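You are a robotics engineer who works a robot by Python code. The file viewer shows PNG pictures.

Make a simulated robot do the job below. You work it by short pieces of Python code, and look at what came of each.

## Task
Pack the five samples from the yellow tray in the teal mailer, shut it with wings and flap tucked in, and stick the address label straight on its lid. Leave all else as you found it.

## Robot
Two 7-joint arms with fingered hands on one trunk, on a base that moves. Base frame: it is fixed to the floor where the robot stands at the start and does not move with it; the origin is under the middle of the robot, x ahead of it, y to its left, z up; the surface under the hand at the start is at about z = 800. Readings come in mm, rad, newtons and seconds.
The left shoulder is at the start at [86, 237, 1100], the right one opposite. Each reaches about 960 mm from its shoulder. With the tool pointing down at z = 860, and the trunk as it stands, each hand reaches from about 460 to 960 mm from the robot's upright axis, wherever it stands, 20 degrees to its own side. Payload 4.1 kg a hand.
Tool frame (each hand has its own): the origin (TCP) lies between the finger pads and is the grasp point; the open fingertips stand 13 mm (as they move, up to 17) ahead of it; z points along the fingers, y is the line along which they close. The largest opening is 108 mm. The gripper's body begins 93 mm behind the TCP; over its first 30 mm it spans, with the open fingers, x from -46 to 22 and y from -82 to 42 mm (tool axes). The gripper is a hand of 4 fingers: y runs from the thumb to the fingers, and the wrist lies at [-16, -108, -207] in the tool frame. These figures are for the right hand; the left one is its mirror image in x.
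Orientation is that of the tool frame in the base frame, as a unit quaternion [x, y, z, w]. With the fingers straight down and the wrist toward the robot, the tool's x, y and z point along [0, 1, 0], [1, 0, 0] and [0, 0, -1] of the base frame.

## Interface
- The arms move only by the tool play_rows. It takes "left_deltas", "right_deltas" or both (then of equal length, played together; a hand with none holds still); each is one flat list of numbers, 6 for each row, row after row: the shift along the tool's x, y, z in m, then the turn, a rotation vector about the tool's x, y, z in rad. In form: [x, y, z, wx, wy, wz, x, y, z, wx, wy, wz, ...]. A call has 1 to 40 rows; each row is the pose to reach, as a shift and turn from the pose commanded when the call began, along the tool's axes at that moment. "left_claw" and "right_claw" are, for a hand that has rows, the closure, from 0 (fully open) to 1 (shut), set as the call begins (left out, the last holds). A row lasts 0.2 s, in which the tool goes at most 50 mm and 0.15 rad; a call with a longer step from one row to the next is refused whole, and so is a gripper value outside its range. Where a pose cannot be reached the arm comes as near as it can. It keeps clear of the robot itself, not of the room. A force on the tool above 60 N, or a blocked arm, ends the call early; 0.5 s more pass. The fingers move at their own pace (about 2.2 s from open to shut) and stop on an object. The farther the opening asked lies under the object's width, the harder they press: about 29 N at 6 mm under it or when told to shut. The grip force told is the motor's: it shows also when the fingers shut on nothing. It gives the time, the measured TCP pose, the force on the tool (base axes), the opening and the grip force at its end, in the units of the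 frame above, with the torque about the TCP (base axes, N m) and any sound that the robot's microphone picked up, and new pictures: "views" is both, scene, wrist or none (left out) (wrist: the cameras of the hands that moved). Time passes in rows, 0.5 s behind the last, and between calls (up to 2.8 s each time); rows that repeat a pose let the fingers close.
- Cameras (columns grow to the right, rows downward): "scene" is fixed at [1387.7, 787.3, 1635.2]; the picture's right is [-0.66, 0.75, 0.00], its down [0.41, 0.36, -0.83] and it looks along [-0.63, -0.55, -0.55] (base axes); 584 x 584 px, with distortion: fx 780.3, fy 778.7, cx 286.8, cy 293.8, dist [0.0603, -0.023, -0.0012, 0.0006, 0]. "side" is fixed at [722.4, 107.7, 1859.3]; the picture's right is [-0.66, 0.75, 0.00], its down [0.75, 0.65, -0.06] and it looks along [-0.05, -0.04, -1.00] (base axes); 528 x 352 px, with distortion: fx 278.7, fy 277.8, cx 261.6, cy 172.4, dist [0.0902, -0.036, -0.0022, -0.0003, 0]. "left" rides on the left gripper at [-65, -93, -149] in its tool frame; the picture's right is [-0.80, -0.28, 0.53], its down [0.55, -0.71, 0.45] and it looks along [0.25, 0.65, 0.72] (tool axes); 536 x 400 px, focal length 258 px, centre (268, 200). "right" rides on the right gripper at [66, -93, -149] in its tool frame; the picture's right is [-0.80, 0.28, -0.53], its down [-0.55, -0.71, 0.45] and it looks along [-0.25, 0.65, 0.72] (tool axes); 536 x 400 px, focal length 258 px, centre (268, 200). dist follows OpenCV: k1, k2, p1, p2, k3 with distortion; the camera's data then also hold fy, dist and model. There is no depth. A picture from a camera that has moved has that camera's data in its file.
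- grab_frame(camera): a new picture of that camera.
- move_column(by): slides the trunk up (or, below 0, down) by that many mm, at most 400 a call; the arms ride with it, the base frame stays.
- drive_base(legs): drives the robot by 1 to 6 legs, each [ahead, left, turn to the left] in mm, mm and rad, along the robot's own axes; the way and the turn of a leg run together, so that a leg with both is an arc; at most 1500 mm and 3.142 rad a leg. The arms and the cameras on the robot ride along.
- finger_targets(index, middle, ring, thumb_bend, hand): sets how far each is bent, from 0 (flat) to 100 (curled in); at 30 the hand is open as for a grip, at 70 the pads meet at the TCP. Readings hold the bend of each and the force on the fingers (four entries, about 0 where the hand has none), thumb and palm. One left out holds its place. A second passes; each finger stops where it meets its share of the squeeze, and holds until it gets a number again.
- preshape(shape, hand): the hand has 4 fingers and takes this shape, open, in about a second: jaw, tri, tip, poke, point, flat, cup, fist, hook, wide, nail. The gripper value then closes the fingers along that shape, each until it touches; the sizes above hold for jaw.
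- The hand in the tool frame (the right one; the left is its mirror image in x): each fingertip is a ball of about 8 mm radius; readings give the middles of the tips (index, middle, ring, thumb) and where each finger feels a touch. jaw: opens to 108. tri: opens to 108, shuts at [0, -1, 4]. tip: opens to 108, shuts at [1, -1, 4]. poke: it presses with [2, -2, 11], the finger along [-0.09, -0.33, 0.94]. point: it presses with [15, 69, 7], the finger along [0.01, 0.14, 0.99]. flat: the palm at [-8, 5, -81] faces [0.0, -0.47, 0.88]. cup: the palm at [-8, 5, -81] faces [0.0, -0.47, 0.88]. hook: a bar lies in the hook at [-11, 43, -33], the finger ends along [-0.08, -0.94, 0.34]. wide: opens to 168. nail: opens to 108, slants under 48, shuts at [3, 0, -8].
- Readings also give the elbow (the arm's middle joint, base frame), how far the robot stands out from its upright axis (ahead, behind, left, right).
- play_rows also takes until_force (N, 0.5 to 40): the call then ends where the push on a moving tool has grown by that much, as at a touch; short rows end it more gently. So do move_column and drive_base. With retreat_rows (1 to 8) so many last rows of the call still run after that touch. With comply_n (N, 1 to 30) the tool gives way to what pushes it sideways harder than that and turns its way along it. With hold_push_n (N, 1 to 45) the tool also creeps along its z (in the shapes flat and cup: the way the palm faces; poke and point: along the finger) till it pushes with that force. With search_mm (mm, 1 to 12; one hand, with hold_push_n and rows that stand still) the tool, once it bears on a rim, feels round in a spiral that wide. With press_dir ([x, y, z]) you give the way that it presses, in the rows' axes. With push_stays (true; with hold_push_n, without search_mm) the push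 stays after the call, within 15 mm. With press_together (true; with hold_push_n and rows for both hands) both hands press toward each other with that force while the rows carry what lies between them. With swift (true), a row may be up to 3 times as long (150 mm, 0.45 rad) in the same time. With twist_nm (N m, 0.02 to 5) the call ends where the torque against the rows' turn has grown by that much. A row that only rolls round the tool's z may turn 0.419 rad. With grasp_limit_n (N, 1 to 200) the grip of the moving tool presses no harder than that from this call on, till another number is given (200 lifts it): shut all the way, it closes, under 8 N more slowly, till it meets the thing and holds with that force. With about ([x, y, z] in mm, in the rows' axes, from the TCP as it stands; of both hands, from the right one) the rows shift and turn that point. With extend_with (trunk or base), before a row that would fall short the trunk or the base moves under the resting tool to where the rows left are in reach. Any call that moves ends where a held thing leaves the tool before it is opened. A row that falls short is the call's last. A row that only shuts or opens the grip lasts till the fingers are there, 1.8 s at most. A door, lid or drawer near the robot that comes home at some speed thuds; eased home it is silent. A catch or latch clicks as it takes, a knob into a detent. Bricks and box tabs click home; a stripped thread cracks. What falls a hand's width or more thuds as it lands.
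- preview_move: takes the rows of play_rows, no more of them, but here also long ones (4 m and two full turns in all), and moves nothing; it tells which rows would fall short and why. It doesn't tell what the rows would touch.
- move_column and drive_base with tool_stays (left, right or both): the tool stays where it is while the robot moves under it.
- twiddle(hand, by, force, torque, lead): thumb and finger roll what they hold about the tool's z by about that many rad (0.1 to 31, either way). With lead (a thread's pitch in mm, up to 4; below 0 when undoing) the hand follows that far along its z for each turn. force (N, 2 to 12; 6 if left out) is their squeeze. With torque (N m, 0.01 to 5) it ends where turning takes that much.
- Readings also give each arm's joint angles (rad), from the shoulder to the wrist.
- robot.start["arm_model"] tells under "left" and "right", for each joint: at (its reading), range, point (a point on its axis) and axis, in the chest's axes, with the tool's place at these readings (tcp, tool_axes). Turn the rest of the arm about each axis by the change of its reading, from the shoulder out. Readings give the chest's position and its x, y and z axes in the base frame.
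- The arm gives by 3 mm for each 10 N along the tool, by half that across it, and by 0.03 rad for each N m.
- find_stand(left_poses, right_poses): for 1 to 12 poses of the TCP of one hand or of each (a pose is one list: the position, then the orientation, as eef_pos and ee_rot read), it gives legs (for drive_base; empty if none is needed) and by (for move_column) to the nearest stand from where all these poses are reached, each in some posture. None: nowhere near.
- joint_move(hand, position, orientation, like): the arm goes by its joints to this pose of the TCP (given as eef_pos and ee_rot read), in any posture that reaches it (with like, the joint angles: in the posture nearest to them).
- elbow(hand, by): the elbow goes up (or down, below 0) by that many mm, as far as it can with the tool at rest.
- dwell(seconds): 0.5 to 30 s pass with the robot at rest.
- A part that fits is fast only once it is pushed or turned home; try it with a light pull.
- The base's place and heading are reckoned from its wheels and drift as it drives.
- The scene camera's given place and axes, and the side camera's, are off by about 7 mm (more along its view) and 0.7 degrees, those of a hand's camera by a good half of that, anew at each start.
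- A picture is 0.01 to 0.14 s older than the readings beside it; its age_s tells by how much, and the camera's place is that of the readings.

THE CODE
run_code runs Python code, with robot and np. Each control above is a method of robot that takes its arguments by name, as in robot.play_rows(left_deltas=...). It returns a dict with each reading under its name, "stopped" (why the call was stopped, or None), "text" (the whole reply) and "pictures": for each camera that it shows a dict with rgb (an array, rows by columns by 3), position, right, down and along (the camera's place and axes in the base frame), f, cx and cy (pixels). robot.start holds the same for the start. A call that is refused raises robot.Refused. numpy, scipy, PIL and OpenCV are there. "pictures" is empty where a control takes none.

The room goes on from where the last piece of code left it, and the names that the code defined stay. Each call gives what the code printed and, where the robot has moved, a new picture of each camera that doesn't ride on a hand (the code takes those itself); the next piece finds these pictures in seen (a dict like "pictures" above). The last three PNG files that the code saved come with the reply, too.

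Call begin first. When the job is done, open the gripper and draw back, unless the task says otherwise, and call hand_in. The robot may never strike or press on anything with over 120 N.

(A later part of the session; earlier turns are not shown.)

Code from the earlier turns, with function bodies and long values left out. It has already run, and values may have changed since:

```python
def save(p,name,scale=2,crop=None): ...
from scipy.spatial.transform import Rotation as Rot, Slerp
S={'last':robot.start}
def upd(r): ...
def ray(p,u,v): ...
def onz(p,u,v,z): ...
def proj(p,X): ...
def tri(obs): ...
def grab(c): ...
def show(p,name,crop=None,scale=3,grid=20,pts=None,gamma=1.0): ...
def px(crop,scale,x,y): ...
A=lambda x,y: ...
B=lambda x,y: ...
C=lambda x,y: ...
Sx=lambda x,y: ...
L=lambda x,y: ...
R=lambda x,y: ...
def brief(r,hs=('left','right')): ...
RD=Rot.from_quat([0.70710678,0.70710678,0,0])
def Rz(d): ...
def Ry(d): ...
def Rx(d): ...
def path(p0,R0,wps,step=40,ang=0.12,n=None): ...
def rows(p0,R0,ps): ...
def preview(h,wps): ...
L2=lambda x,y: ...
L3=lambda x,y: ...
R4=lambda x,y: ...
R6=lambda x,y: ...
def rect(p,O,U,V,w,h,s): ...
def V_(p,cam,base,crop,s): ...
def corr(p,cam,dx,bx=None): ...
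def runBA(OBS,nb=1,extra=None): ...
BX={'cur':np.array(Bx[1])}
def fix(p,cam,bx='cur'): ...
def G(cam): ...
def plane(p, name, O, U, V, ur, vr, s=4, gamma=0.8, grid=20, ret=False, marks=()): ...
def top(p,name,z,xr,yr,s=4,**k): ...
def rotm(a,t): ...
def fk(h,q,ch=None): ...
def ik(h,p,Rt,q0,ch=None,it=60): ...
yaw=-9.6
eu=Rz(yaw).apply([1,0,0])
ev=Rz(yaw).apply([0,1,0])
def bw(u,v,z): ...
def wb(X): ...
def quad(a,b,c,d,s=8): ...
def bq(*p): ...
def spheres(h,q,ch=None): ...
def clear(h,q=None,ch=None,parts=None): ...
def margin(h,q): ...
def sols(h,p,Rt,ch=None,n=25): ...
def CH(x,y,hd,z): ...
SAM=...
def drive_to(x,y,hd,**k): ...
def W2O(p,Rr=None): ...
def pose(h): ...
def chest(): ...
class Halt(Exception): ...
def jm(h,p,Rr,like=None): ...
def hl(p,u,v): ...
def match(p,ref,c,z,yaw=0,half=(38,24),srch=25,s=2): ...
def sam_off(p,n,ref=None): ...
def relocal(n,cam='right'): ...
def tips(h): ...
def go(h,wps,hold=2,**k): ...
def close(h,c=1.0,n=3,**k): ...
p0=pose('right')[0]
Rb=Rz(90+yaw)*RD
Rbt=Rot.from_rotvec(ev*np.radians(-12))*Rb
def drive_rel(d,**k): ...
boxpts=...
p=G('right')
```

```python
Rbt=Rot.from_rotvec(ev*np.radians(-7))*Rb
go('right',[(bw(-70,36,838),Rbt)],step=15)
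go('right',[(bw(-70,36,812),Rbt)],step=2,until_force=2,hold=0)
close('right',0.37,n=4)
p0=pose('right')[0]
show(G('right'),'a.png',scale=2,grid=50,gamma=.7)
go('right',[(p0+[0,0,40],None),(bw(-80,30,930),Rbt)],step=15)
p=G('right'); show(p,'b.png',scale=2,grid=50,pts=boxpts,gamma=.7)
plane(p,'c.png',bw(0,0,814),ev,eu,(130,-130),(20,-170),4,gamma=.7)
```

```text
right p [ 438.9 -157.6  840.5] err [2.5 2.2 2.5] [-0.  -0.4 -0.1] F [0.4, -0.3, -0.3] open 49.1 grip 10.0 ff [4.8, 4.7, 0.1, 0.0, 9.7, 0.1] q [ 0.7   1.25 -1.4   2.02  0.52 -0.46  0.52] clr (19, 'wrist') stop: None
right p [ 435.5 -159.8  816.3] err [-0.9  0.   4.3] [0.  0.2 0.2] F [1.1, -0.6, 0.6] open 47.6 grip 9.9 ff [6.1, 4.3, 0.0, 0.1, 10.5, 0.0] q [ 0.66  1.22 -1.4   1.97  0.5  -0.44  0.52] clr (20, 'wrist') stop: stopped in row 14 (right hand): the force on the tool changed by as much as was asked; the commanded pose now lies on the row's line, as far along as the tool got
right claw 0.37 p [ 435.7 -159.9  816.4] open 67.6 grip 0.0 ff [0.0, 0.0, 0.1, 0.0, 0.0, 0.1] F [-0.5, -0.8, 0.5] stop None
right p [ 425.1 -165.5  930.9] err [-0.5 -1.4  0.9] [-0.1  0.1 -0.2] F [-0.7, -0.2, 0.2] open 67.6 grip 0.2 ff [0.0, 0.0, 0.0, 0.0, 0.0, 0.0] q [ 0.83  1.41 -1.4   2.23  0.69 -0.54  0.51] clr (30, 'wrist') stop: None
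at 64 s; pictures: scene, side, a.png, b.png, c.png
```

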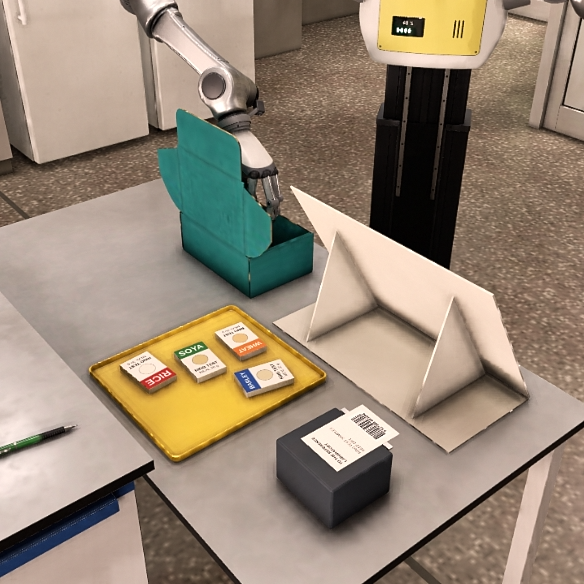

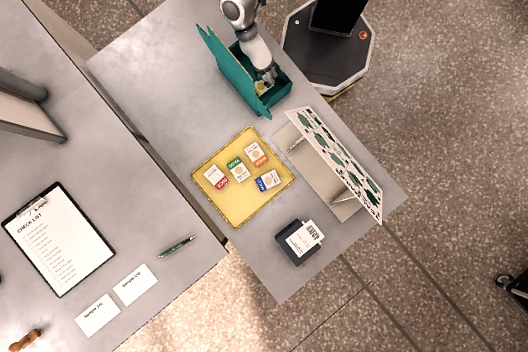

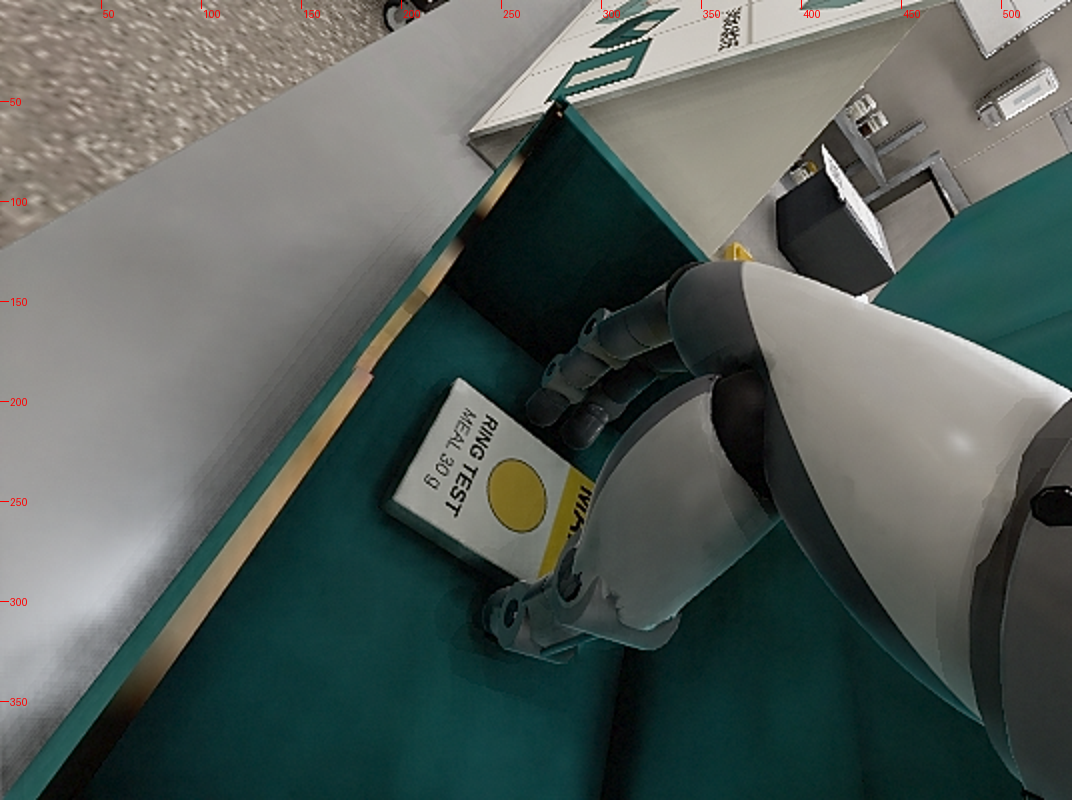

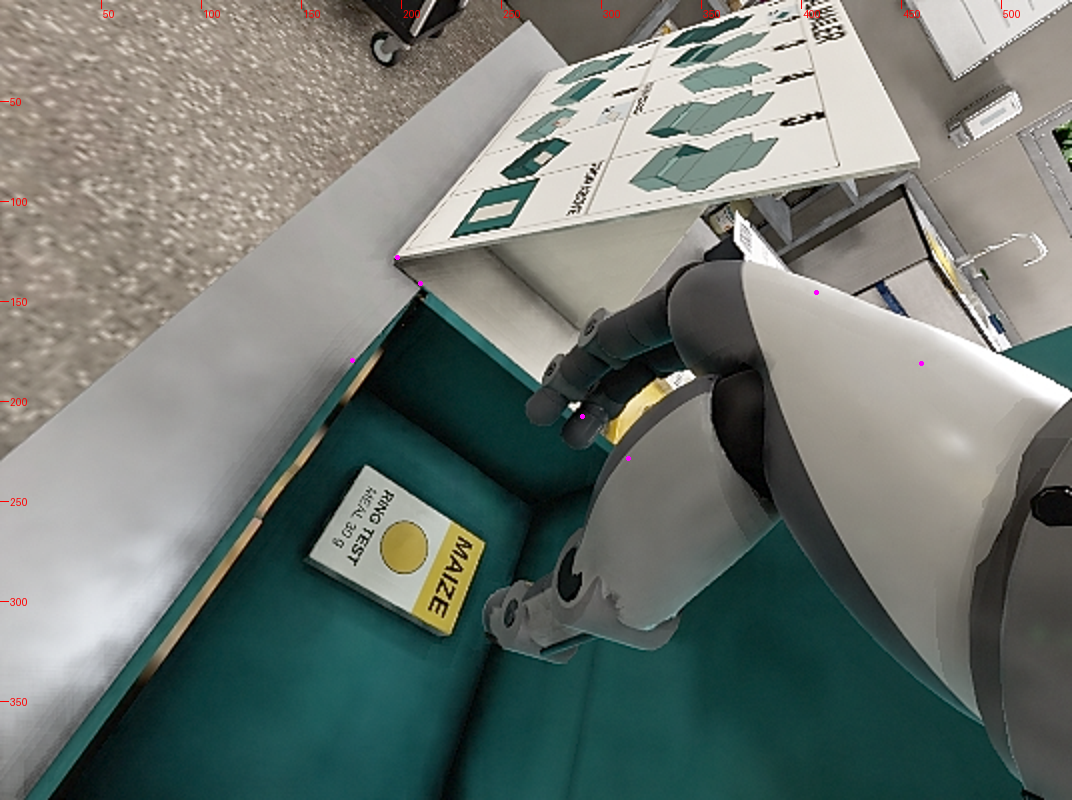

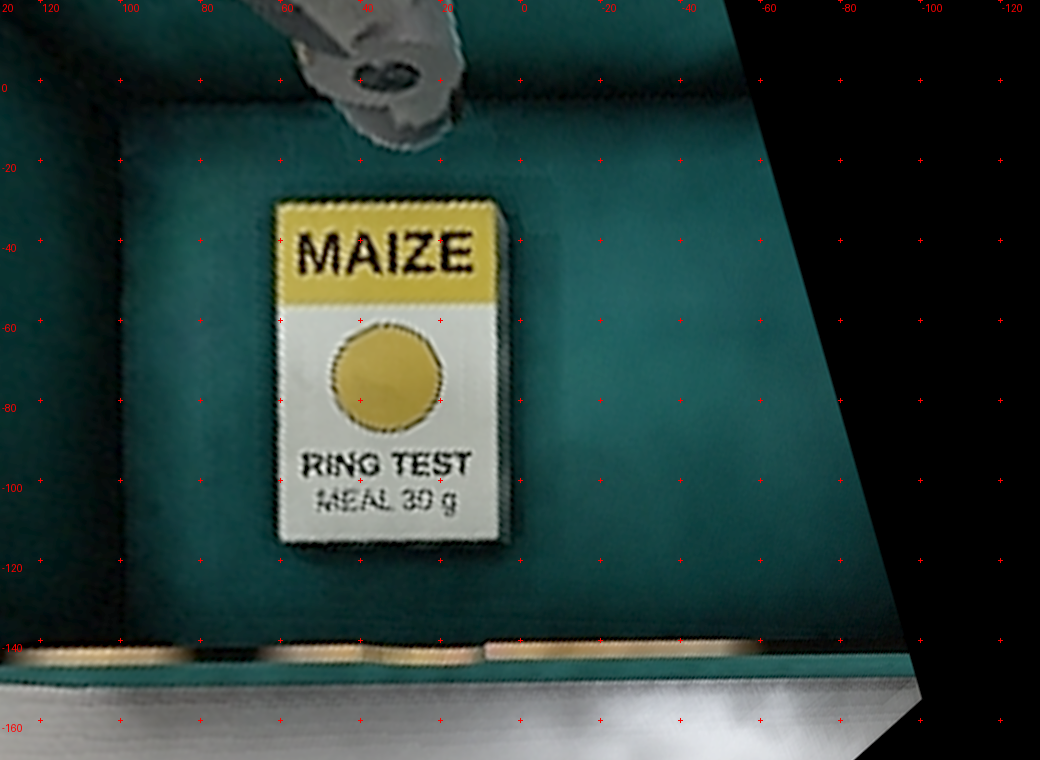

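```python
def to_tray():
    go('right',[(bw(-90,20,1000),Rbt),(bw(-90,20,1170),Rb)],step=40,quiet=True)
    assert pose('right')[0][2]>1160
    x0,y0,h0=S['last']['robot x, y, heading']; b=BX['cur']
    drive_rel(np.array([123-x0-b[0],-233-y0-b[1],0]))
    print(wb(pose('right')[0]))
    go('right',[((745,-20,1040),Rz(76)*RD)],step=40)
def hover(n,dz=860):
    x,y,yw,w=SAM[n]; Rg=Rz(yw+90)*RD
    relocal(n)
    go('right',[((x+10,y,950),Rg)],claw=0.30 if w==55 else 0.03,step=30)
    go('right',[((x,y,dz),Rg)],step=20)
    p=G('right'); print(sam_off(p,n))
    show(p,'a.png',scale=2,grid=50,pts=np.r_[tips('right'),tips('right')*[1,1,0]+[0,0,810]])
to_tray()
hover('barley')
```

```text
drive [123.2, -232.0, 0.522] None open 67.6 108.0
[ 211.14   18.89 1171.5 ]
right p [ 741.9  -18.3 1036.3] err [-3.1  1.7 -3.7] [-0.4 -0.1  0.1] F [0.5, 0.3, -0.2] open 67.6 grip 0.0 ff [0.0, 0.0, 0.0, 0.0, 0.0, 0.1] q [ 1.26  1.04 -1.38  2.01  1.1  -0.8   0.6 ] clr (130, 'cam') stop: None
offset barley [-3.61  3.08] 0.97
right p [696.7  97.2 952.5] err [ 4.  -1.5  2.5] [ 0.2 -0.2 -0. ] F [0.0, 0.0, -0.2] open 75.0 grip 0.1 ff [0.0, 0.0, 0.0, 0.0, 0.0, 0.0] q [ 1.17  0.66 -1.4   1.79  0.74 -0.92  0.93] clr (64, 'cam') stop: None
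right p [682.5  99.5 860.1] err [-0.2  0.8  0.1] [-0.  -0.   0.1] F [0.1, -0.1, 1.2] open 75.0 grip 0.0 ff [0.0, 0.1, 0.1, 0.0, 0.0, 0.0] q [ 1.03  0.56 -1.45  1.64  0.58 -0.83  0.95] clr (56, 'cam') stop: None
(array([ 0.28, -0.65]), 0.9227832555770874)
at 74 s; pictures: scene, side, a.png
```

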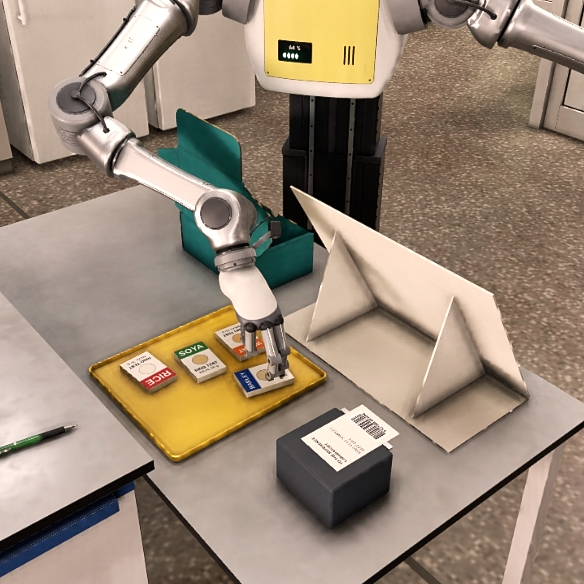

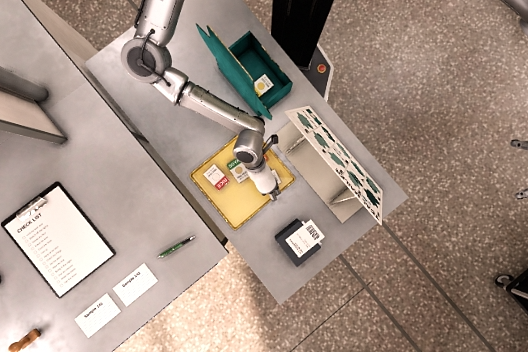

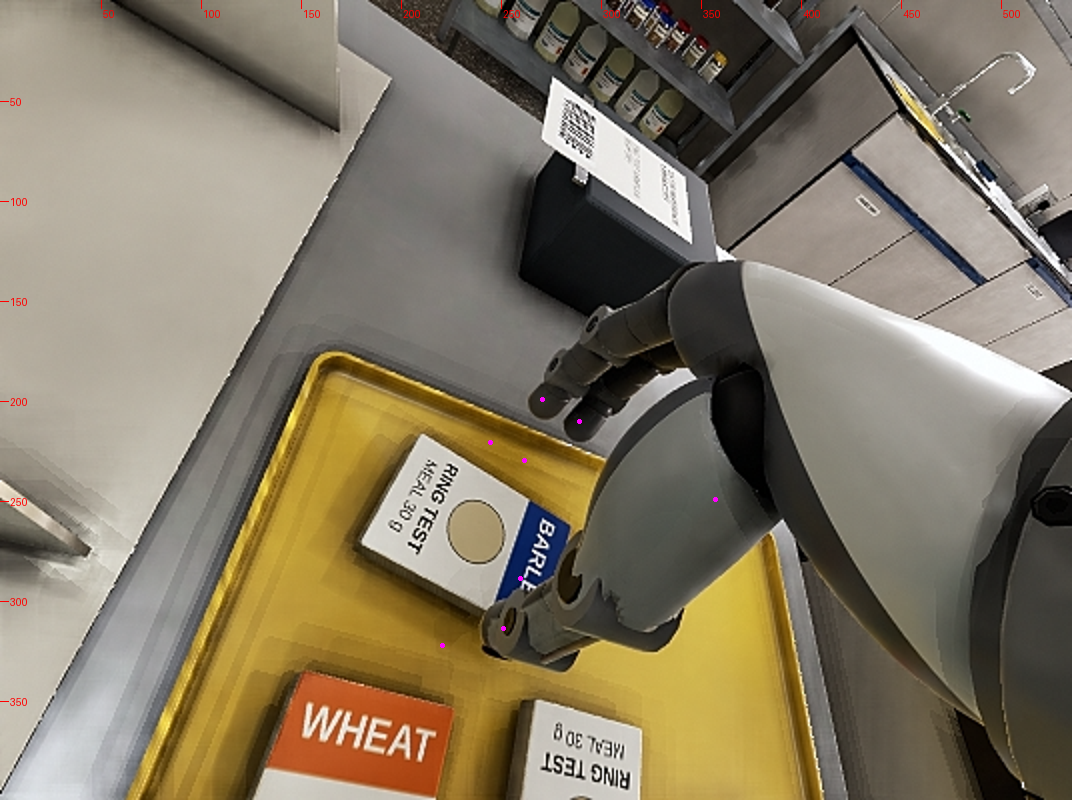

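```python
def pick(n,claw=None):
    x,y,yw,w=SAM[n]; Rg=Rz(yw+90)*RD
    go('right',[((x,y,830),Rg)],step=15,claw=claw)
    go('right',[((x,y,811),Rg)],step=2,until_force=2,hold=0)
    if pose('right')[0][2]>820: raise Halt('early touch')
    r=close('right',1.0,n=4,grasp_limit_n=10)
    if abs(r['right_opening']-(w-4))>6: raise Halt('grip')
    p0=pose('right')[0]
    r=go('right',[(p0+[0,0,40],None)],step=10)
    if abs(r['right_opening']-(w-4))>6: raise Halt('grip')
    show(G('right'),'a.png',scale=2,grid=50,pts=tips('right'))
def to_box():
    p0=pose('right')[0]
    go('right',[((max(p0[0],720),p0[1]-15,960),None),(bw(215,20,1170),Rb)],step=35)
    assert pose('right')[0][2]>1160
    drive_rel(-eu*300)
    Rt=Rot.from_rotvec(ev*np.radians(-11))*Rb
    go('right',[(bw(-100,15,1140),Rt),(bw(-85,10,1000),Rt),(bw(-78,0,925),Rbt)],step=35)
    p=G('right'); show(p,'b.png',scale=2,grid=50,pts=boxpts,gamma=.7); return p
pick('barley',0.35)
p=to_box()
plane(p,'c.png',bw(0,0,887),ev,eu,(150,-130),(20,-180),4,gamma=.7)
```

```text
right p [681.8  98.7 830. ] err [-0.9  0.   0. ] [-0.  -0.1  0.1] F [-0.3, -0.5, 0.2] open 69.8 grip 0.1 ff [0.0, 0.1, 0.0, 0.1, 0.1, 0.0] q [ 0.99  0.53 -1.45  1.58  0.54 -0.79  0.94] clr (53, 'upper') stop: None
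right p [682.3  99.7 817.3] err [-0.4  1.   6.3] [ 0.2  0.1 -0.3] F [-1.0, 0.3, 2.6] open 69.6 grip 0.1 ff [0.1, 1.6, 0.1, 0.0, 0.1, 0.0] q [ 0.97  0.51 -1.45  1.54  0.53 -0.77  0.93] clr (47, 'upper') stop: stopped in row 9 (right hand): the force on the tool changed by as much as was asked; the commanded pose now lies on the row's line, as far along as the tool got
right claw 1.0 p [680.8  99.3 816.9] open 50.1 grip 10.3 ff [5.1, 4.5, 0.0, 0.0, 9.5, 0.0] F [0.5, -0.1, 0.2] stop None
right p [682.  100.1 858. ] err [1.2 0.8 1.1] [0. 0. 0.] F [0.1, 1.2, 0.0] open 49.8 grip 9.9 ff [4.9, 4.6, 0.1, 0.0, 9.5, 0.0] q [ 1.01  0.55 -1.43  1.64  0.58 -0.84  0.93] clr (56, 'cam') stop: None
right p [ 715.1 -223.9 1170.3] err [ 0.3 -0.7  0.3] [-0.1  0.2  0.1] F [-0.3, 0.9, 0.5] open 48.4 grip 9.7 ff [4.9, 4.7, 0.1, 0.1, 9.4, 0.1] q [ 1.29  1.67 -1.18  2.35  1.7  -0.8   0.13] clr (227, 'cam') stop: None
drive [-170.7, -177.8, 0.521] None open 48.4 108.0
right p [ 422.1 -194.2  922.3] err [-0.4 -0.2 -2.7] [ 0.1 -0.3  0.2] F [0.2, -0.9, -0.4] open 48.4 grip 10.0 ff [4.9, 4.6, 0.1, 0.0, 9.5, 0.0] q [ 0.37  1.31 -0.86  2.25  0.81 -0.72  0.21] clr (30, 'wrist') stop: None
at 92 s; pictures: scene, side, a.png, b.png, c.png
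```

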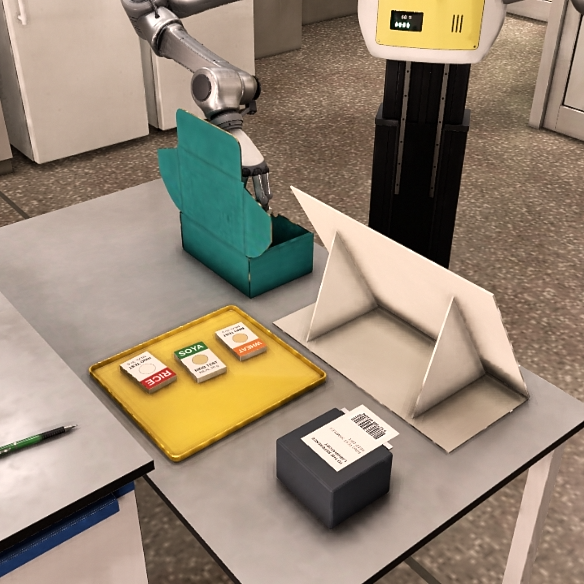

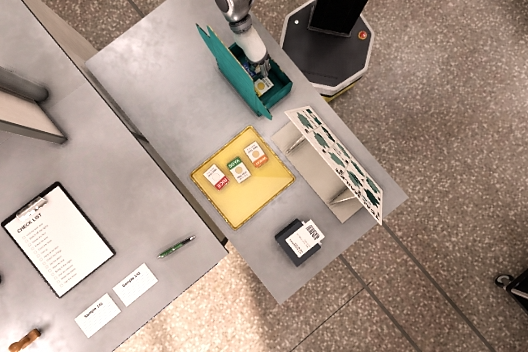

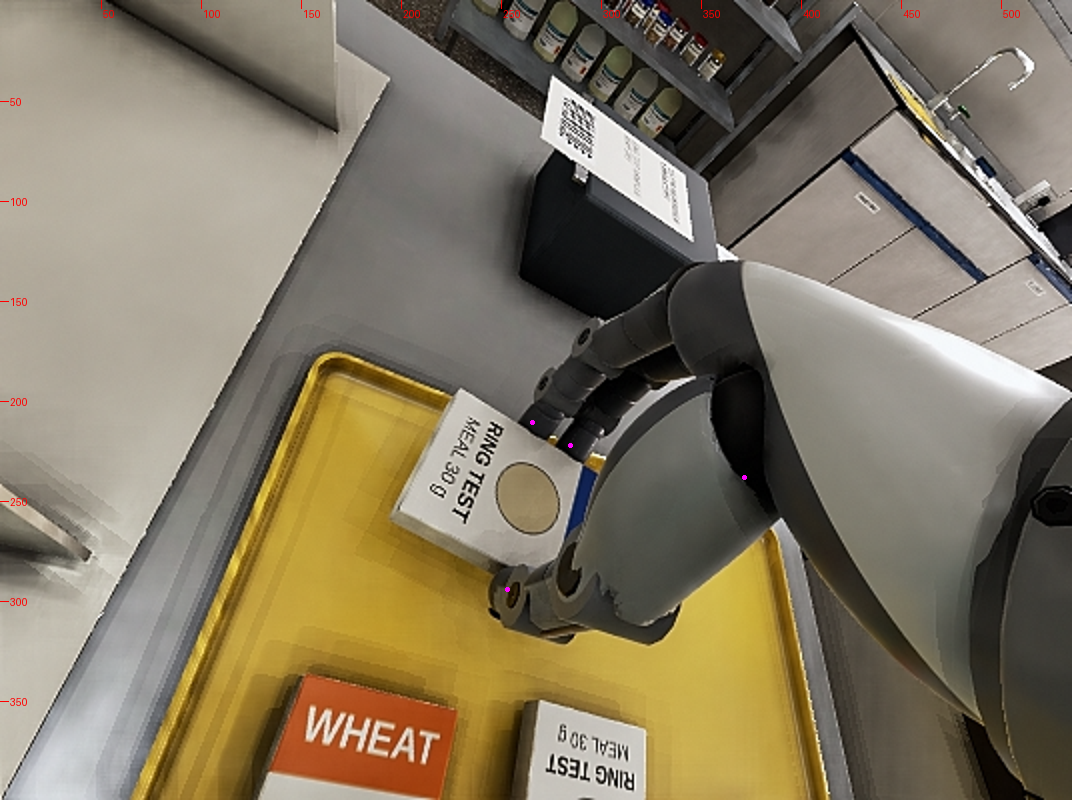

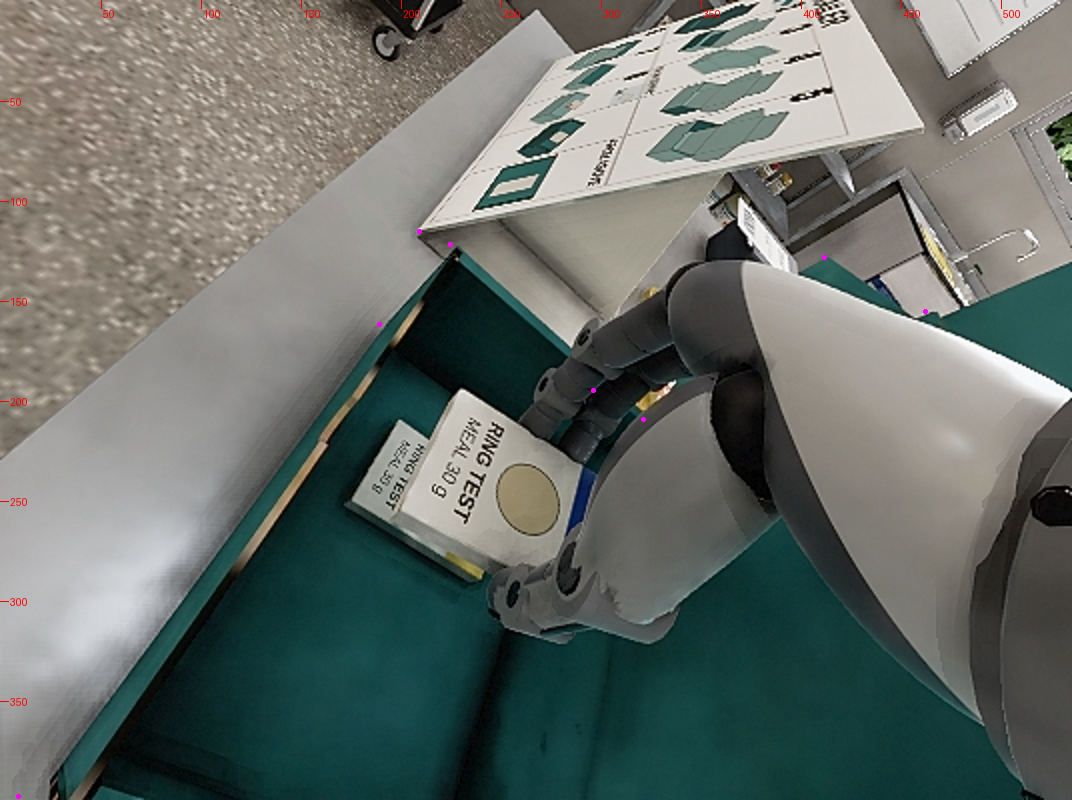

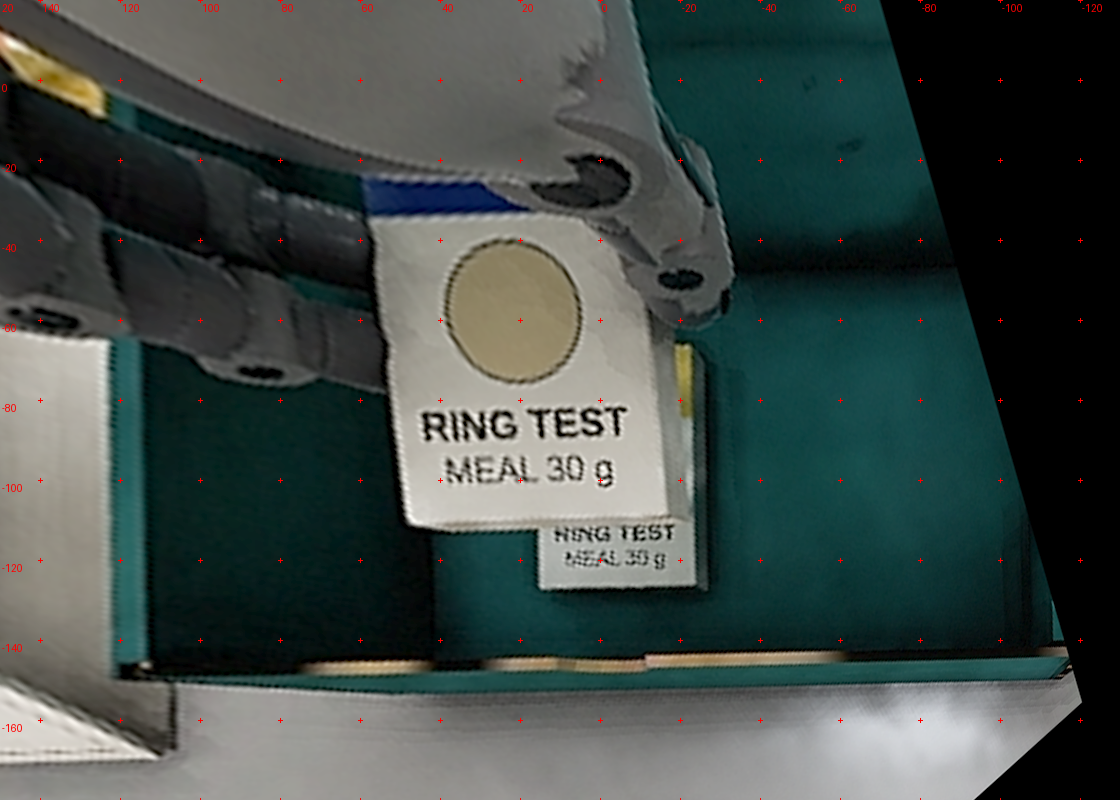

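```python
def place(u,v,zexp,claw,tol=9):
    go('right',[(bw(u,v,900),Rbt),(bw(u,v,zexp+45),Rbt)],step=20)
    go('right',[(bw(u,v,zexp-6),Rbt)],step=2.5,until_force=2,hold=0)
    z=pose('right')[0][2]
    if z>zexp+tol:
        show(G('right'),'a.png',scale=2,grid=50,gamma=.7); raise Halt('early touch')
    close('right',claw,n=4)
    p0=pose('right')[0]
    show(G('right'),'a.png',scale=2,grid=50,gamma=.7)
    go('right',[(p0+[0,0,30],None),(bw(-80,max(v,-20),935),Rbt)],step=15)
    p=G('right'); show(p,'b.png',scale=2,grid=50,pts=boxpts,gamma=.7)
    plane(p,'c.png',bw(0,0,zexp-2),ev,eu,(130,-130),(20,-170),4,gamma=.7)
place(-73,-35,816,0.44)
```

```text
right p [ 421.  -228.7  863.8] err [-0.6  0.7  2.8] [-0.2  0.2  0.2] F [-0.4, 0.4, -1.2] open 49.2 grip 10.0 ff [5.0, 4.1, 0.1, 0.0, 8.9, 0.0] q [ 0.26  1.29 -0.89  2.15  0.77 -0.59  0.13] clr (23, 'wrist') stop: None
right p [ 421.8 -228.   818.5] err [0.2 1.4 8.5] [ 0.1 -0.  -0.3] F [0.1, -1.0, -0.1] open 49.2 grip 9.8 ff [4.9, 5.0, 0.0, 0.0, 9.9, 0.0] q [ 0.23  1.21 -0.91  2.05  0.7  -0.56  0.11] clr (23, 'wrist') stop: stopped in row 21 (right hand): the force on the tool changed by as much as was asked; the commanded pose now lies on the row's line, as far along as the tool got
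right claw 0.44 p [ 421.8 -228.1  818.4] open 60.6 grip 0.0 ff [0.0, 0.2, 0.0, 0.1, 0.0, 0.1] F [0.2, -0.1, 0.2] stop None
right p [ 416.1 -214.1  933.2] err [-1.1 -0.7 -1.8] [0.1 0.2 0.1] F [0.4, -0.3, 0.4] open 60.5 grip 0.1 ff [0.0, 0.1, 0.1, 0.0, 0.0, 0.1] q [ 0.34  1.39 -0.84  2.29  0.85 -0.68  0.2 ] clr (30, 'wrist') stop: None
at 102 s; pictures: scene, side, a.png, b.png, c.png
```

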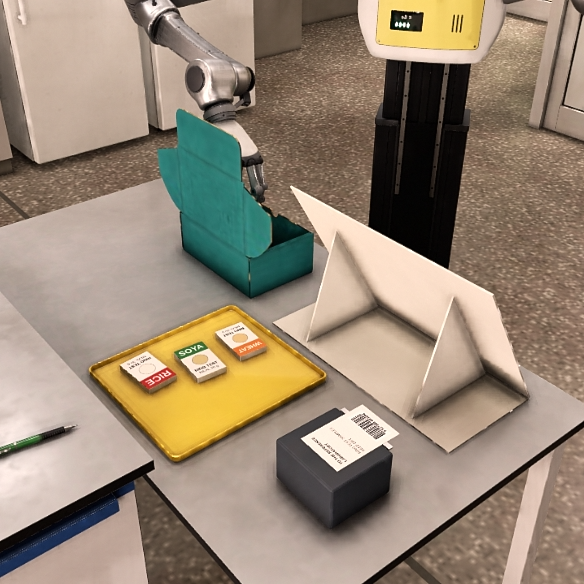

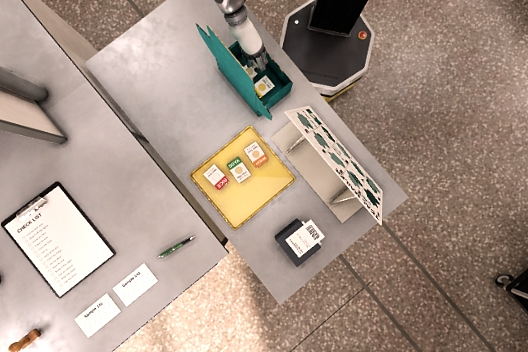

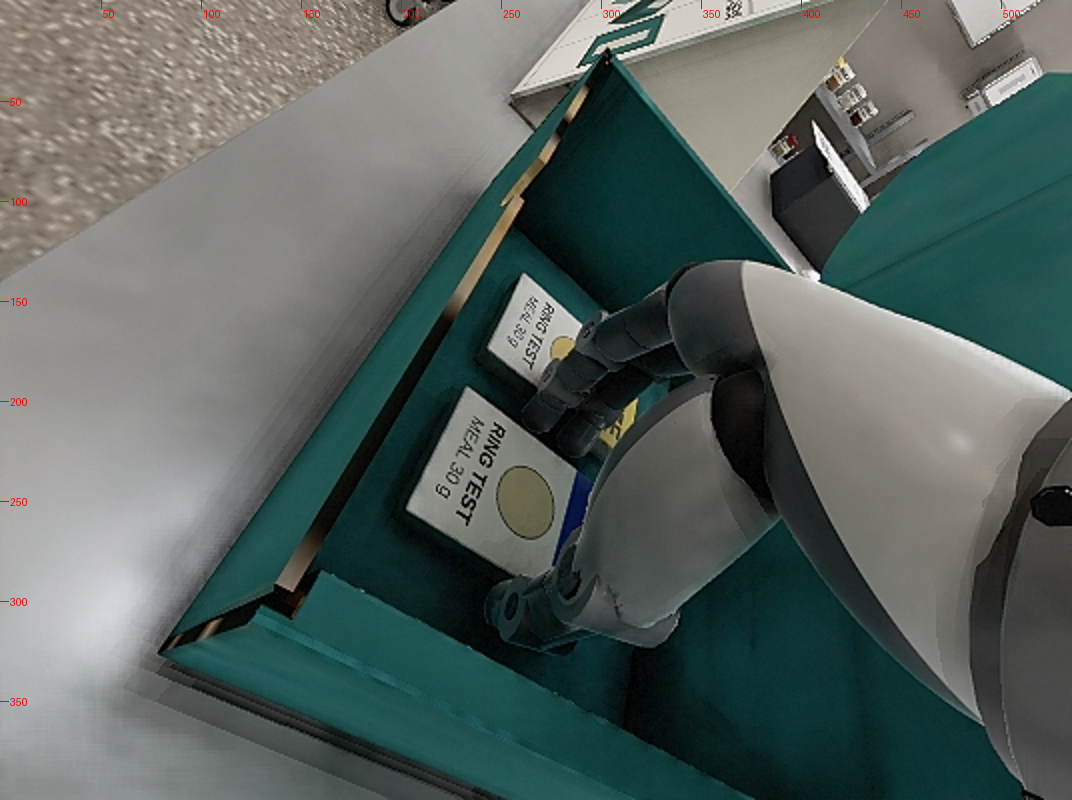

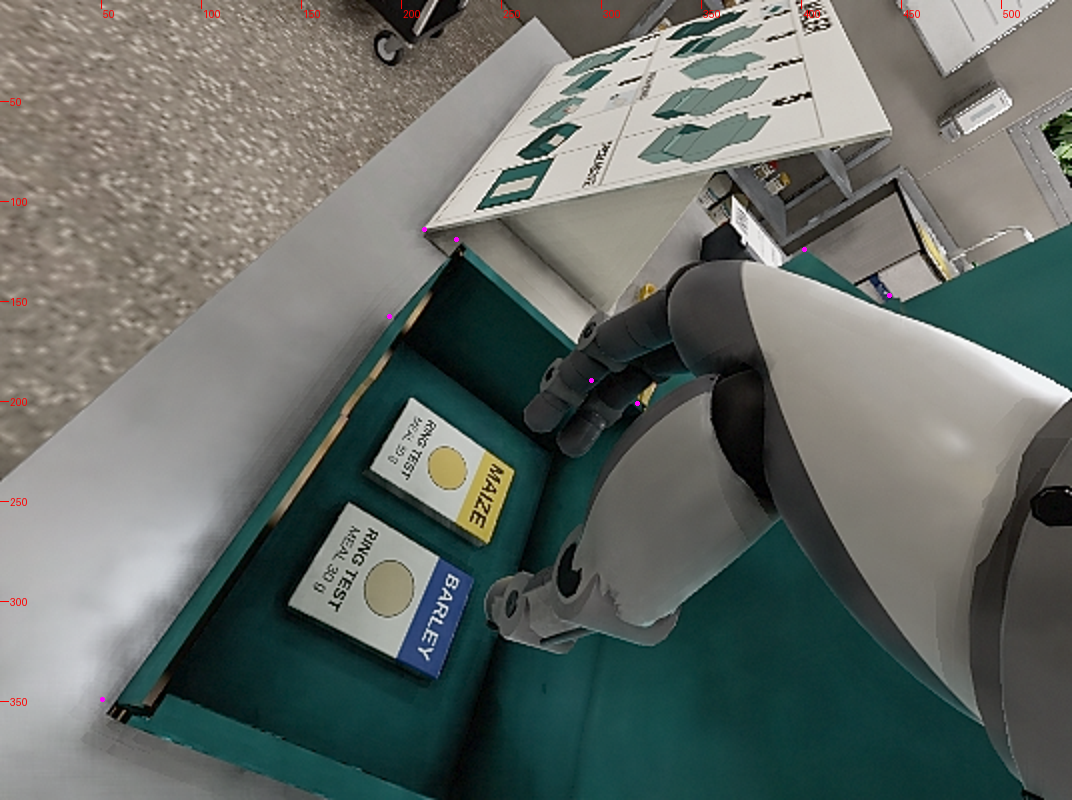

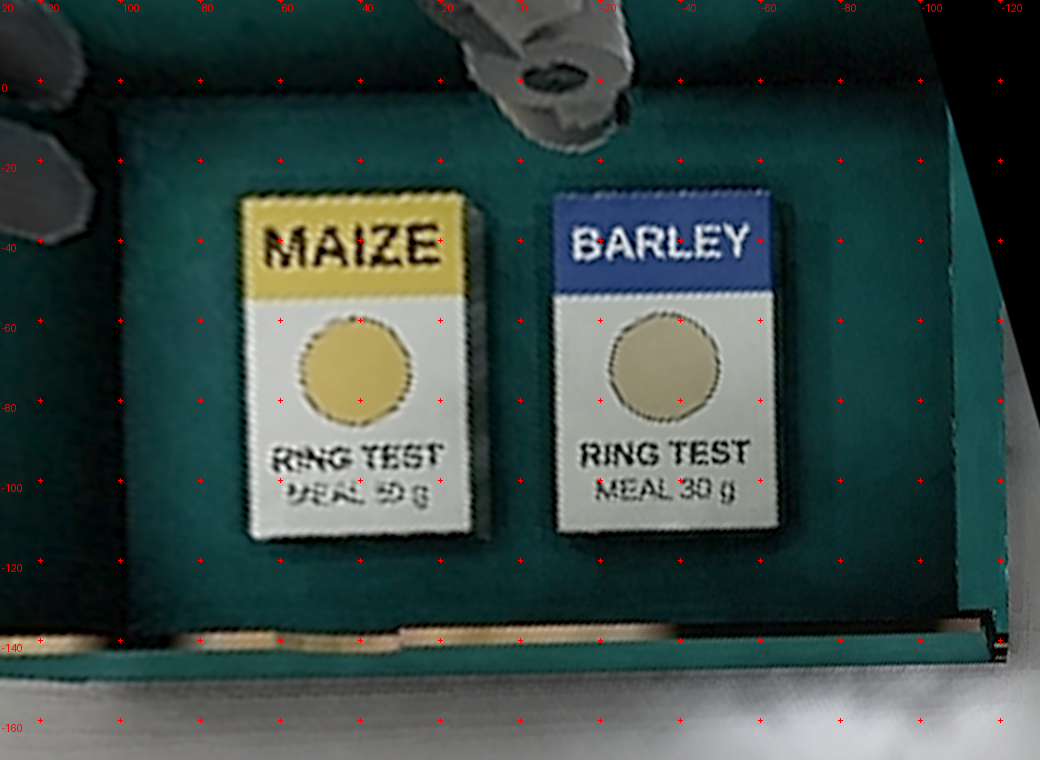

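```python
to_tray()
def hover(n,dz=860,claw=.08):
    x,y,yw,w=SAM[n]; Rg=Rz(yw+90)*RD
    relocal(n)
    go('right',[((x+15,y,960),Rg)],claw=claw,step=30)
    go('right',[((x,y,dz),Rg)],step=20)
    p=G('right'); print(sam_off(p,n))
    show(p,'a.png',scale=2,grid=50,pts=np.r_[tips('right'),tips('right')*[1,1,0]+[0,0,810]])
hover('wheat')
```

```text
drive [113.0, -220.5, 0.526] None open 60.5 108.0
[ 197.01   31.74 1175.4 ]
right p [ 743.9  -20.7 1040.2] err [-1.1 -0.7  0.2] [ 0.1 -0.4  0.1] F [0.6, -0.2, -0.4] open 60.5 grip 0.1 ff [0.0, 0.0, 0.0, 0.0, 0.1, 0.0] q [ 0.94  0.93 -0.93  2.    1.06 -1.08  0.4 ] clr (132, 'cam') stop: None
offset wheat [-2.24  3.61] 0.95
right p [652.7   0.6 959.9] err [-0.   0.3 -0.1] [ 0.1 -0.2 -0.2] F [0.9, -0.2, 0.2] open 97.0 grip 0.1 ff [0.1, 0.0, 0.0, 0.0, 0.1, 0.0] q [ 0.79  0.78 -1.04  2.1   0.73 -1.11  0.59] clr (31, 'cam') stop: None
right p [637.7  -0.3 859.2] err [-0.  -0.6 -0.8] [-0.1  0.5  0.2] F [0.0, -0.2, -0.1] open 97.0 grip 0.0 ff [0.1, 0.0, 0.0, 0.0, 0.1, 0.1] q [ 0.66  0.7  -1.13  1.95  0.57 -0.96  0.55] clr (5, 'cam') stop: None
(array([ 1.46, -0.34]), 0.9045395255088806)
at 113 s; pictures: scene, side, a.png
```

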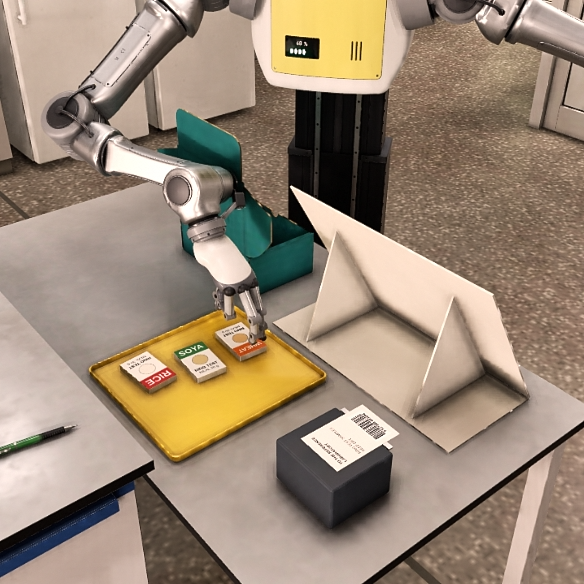

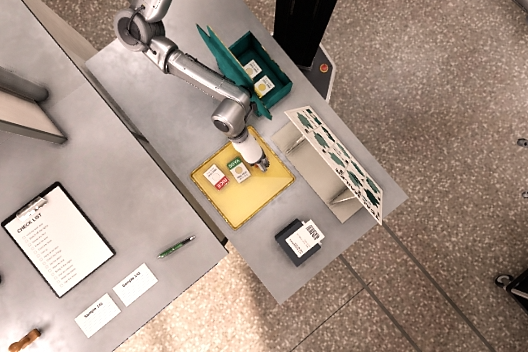

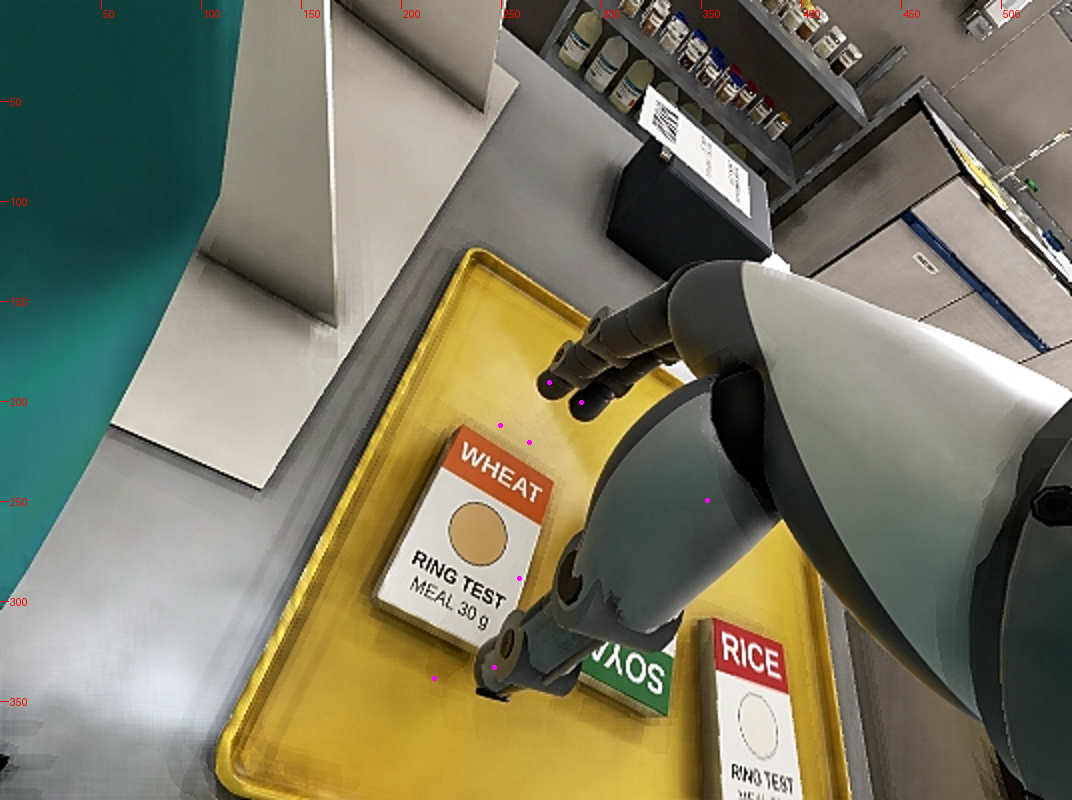

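```python
def pick(n,claw=None,off=(0,0),tilt=0):
    x,y,yw,w=SAM[n]; Rg=Rot.from_rotvec(ev*np.radians(tilt))*Rz(yw+90)*RD; x+=off[0];y+=off[1]
    go('right',[((x,y,830),Rg)],step=15,claw=claw)
    go('right',[((x,y,810),Rg)],step=2,until_force=2,hold=0)
    if pose('right')[0][2]>819.5: raise Halt('early touch')
    r=close('right',1.0,n=4,grasp_limit_n=10)
    if abs(r['right_opening']-(w-4))>6: raise Halt('grip')
    p0=pose('right')[0]
    r=go('right',[(p0+[0,0,20],None),(p0+[10,0,45],None)],step=10)
    if abs(r['right_opening']-(w-4))>6: raise Halt('grip')
    show(G('right'),'a.png',scale=2,grid=50,pts=tips('right'))
pick('wheat',off=(1,0),tilt=3)
```

```text
right p [638.4   1.2 830.5] err [-0.3  0.9  0.5] [ 0.  -0.4  0.1] F [-0.7, 0.5, 0.8] open 97.0 grip 0.0 ff [0.0, 0.0, 0.1, 0.0, 0.0, 0.0] q [ 0.64  0.68 -1.14  1.87  0.6  -0.89  0.51] clr (13, 'cam') stop: None
right p [638.3   1.1 818.4] err [-0.4  0.8  8.4] [ 0.1  0.2 -0.1] F [0.4, 0.0, -0.2] open 97.0 grip 0.1 ff [0.0, 0.1, 0.0, 0.0, 0.0, 0.0] q [ 0.62  0.67 -1.14  1.84  0.59 -0.87  0.5 ] clr (14, 'cam') stop: stopped in row 9 (right hand): the force on the tool changed by as much as was asked; the commanded pose now lies on the row's line, as far along as the tool got
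right claw 1.0 p [638.3   1.  818.6] open 81.3 grip 10.3 ff [4.8, 4.6, 0.0, 0.0, 9.3, 0.1] F [-0.6, 0.5, -0.1] stop None
right p [649.4   0.8 863. ] err [ 1.1 -0.2 -0.6] [0. 0. 0.] F [-1.3, -0.5, -1.1] open 82.0 grip 9.2 ff [4.7, 4.9, 0.0, 0.0, 9.5, 0.0] q [ 0.68  0.72 -1.11  1.92  0.67 -0.93  0.52] clr (23, 'cam') stop: None
at 119 s; pictures: scene, side, a.png
```

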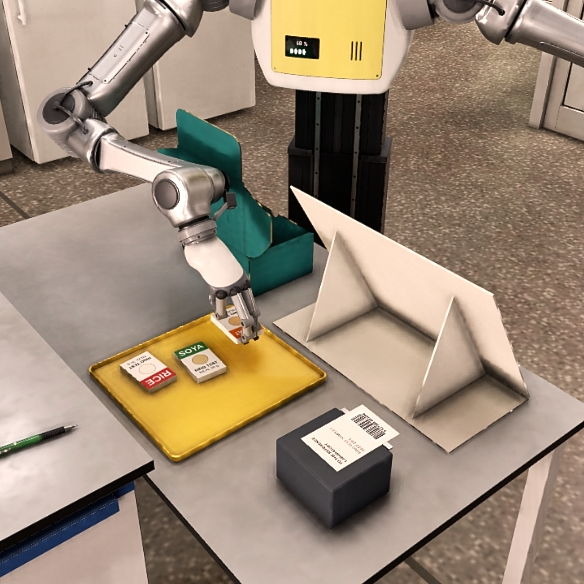

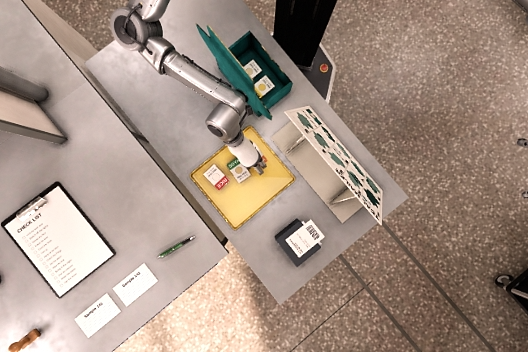

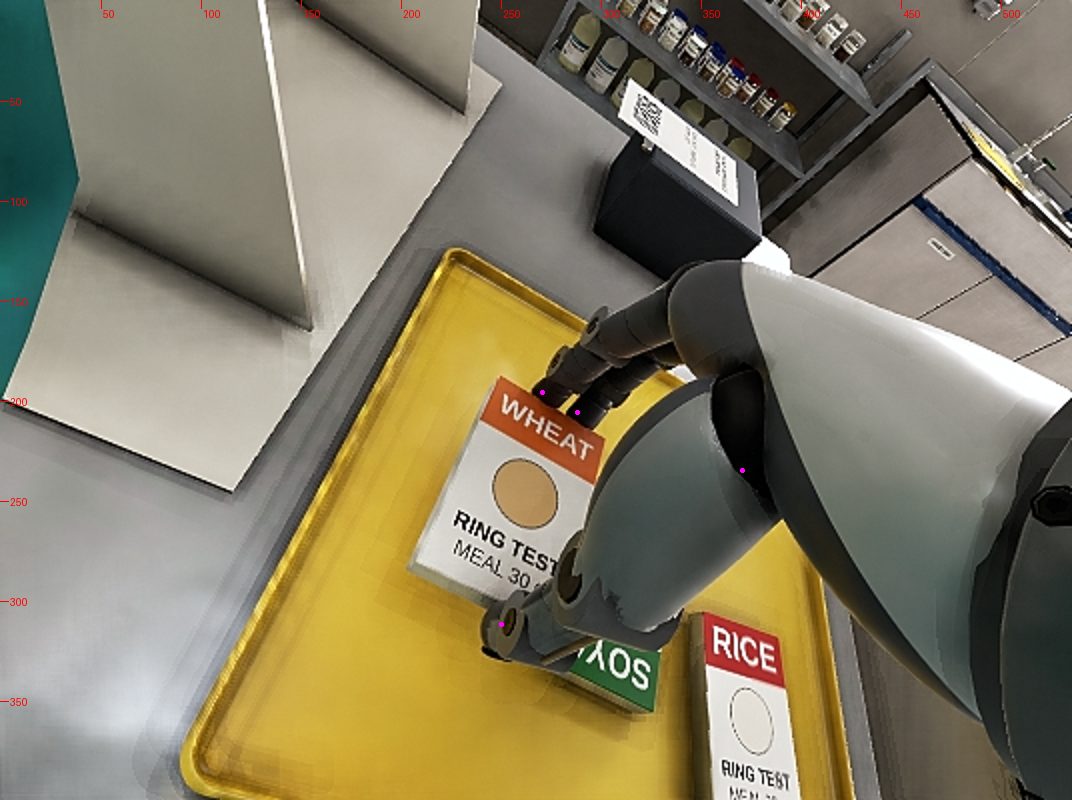

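```python
go('right',[((720,-5,930),None)],step=30)
r=upd(robot.elbow(hand='right',by=90)); print(r['right_elbow'],r['right_joint angles'])
p=to_box()
place(-68,3,830,0.10)
```

```text
right p [721.4  -5.5 931.4] err [ 1.4 -0.5  1.4] [0. 0. 0.] F [-0.1, -0.3, -0.4] open 80.2 grip 10.2 ff [4.8, 4.9, 0.0, 0.0, 9.7, 0.0] q [ 0.83  0.82 -1.04  1.88  0.94 -0.93  0.39] clr (102, 'cam') stop: None
[684.0, -431.2, 1235.2] [1.1, 0.929, -1.463, 1.881, 0.916, -0.648, 0.642]
right p [ 713.7 -223.2 1169.4] err [-1.1 -0.  -0.6] [-0.  -0.1 -0.3] F [0.5, 0.0, -0.7] open 79.2 grip 9.7 ff [5.1, 4.5, 0.0, 0.0, 9.6, 0.0] q [ 1.41  1.7  -1.34  2.35  1.72 -0.76  0.1 ] clr (224, 'cam') stop: None
drive [-181.1, -168.0, 0.533] None open 81.6 108.0
right p [ 422.3 -195.3  927.5] err [-0.3 -1.3  2.5] [ 0.   0.2 -0.3] F [0.2, -0.9, -0.6] open 81.6 grip 9.7 ff [4.9, 4.4, 0.0, 0.1, 9.3, 0.0] q [ 0.81  1.47 -1.48  2.21  0.58 -0.44  0.57] clr (29, 'wrist') stop: None
right p [ 431.4 -191.7  873.1] err [-1.6  1.  -1.9] [-0.1 -0.3  0.2] F [-0.3, -0.3, -0.2] open 81.6 grip 10.0 ff [4.7, 4.3, 0.1, 0.0, 9.0, 0.0] q [ 0.72  1.37 -1.45  2.08  0.5  -0.4   0.56] clr (20, 'wrist') stop: None
right p [ 434.9 -192.5  829.7] err [1.9 0.2 5.7] [0.1 0.2 0.3] F [0.3, 0.5, 0.1] open 81.5 grip 9.7 ff [4.9, 4.0, 0.1, 0.0, 8.9, 0.0] q [ 0.64  1.29 -1.43  1.98  0.45 -0.35  0.56] clr (16, 'wrist') stop: stopped in row 20 (right hand): the force on the tool changed by as much as was asked; the commanded pose now lies on the row's line, as far along as the tool got
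right claw 0.1 p [ 435.1 -192.4  829.7] open 97.5 grip 0.0 ff [0.1, 0.0, 0.0, 0.0, 0.0, 0.0] F [-0.6, -0.5, -0.4] stop None
right p [ 420.8 -191.1  935.5] err [-0.3 -0.4  0.5] [ 0.1 -0.  -0.2] F [-0.6, -0.3, 0.3] open 97.5 grip 0.1 ff [0.1, 0.1, 0.1, 0.0, 0.0, 0.0] q [ 0.81  1.48 -1.45  2.24  0.61 -0.46  0.56] clr (31, 'wrist') stop: None
at 141 s; pictures: scene, side, a.png, b.png, c.png
```

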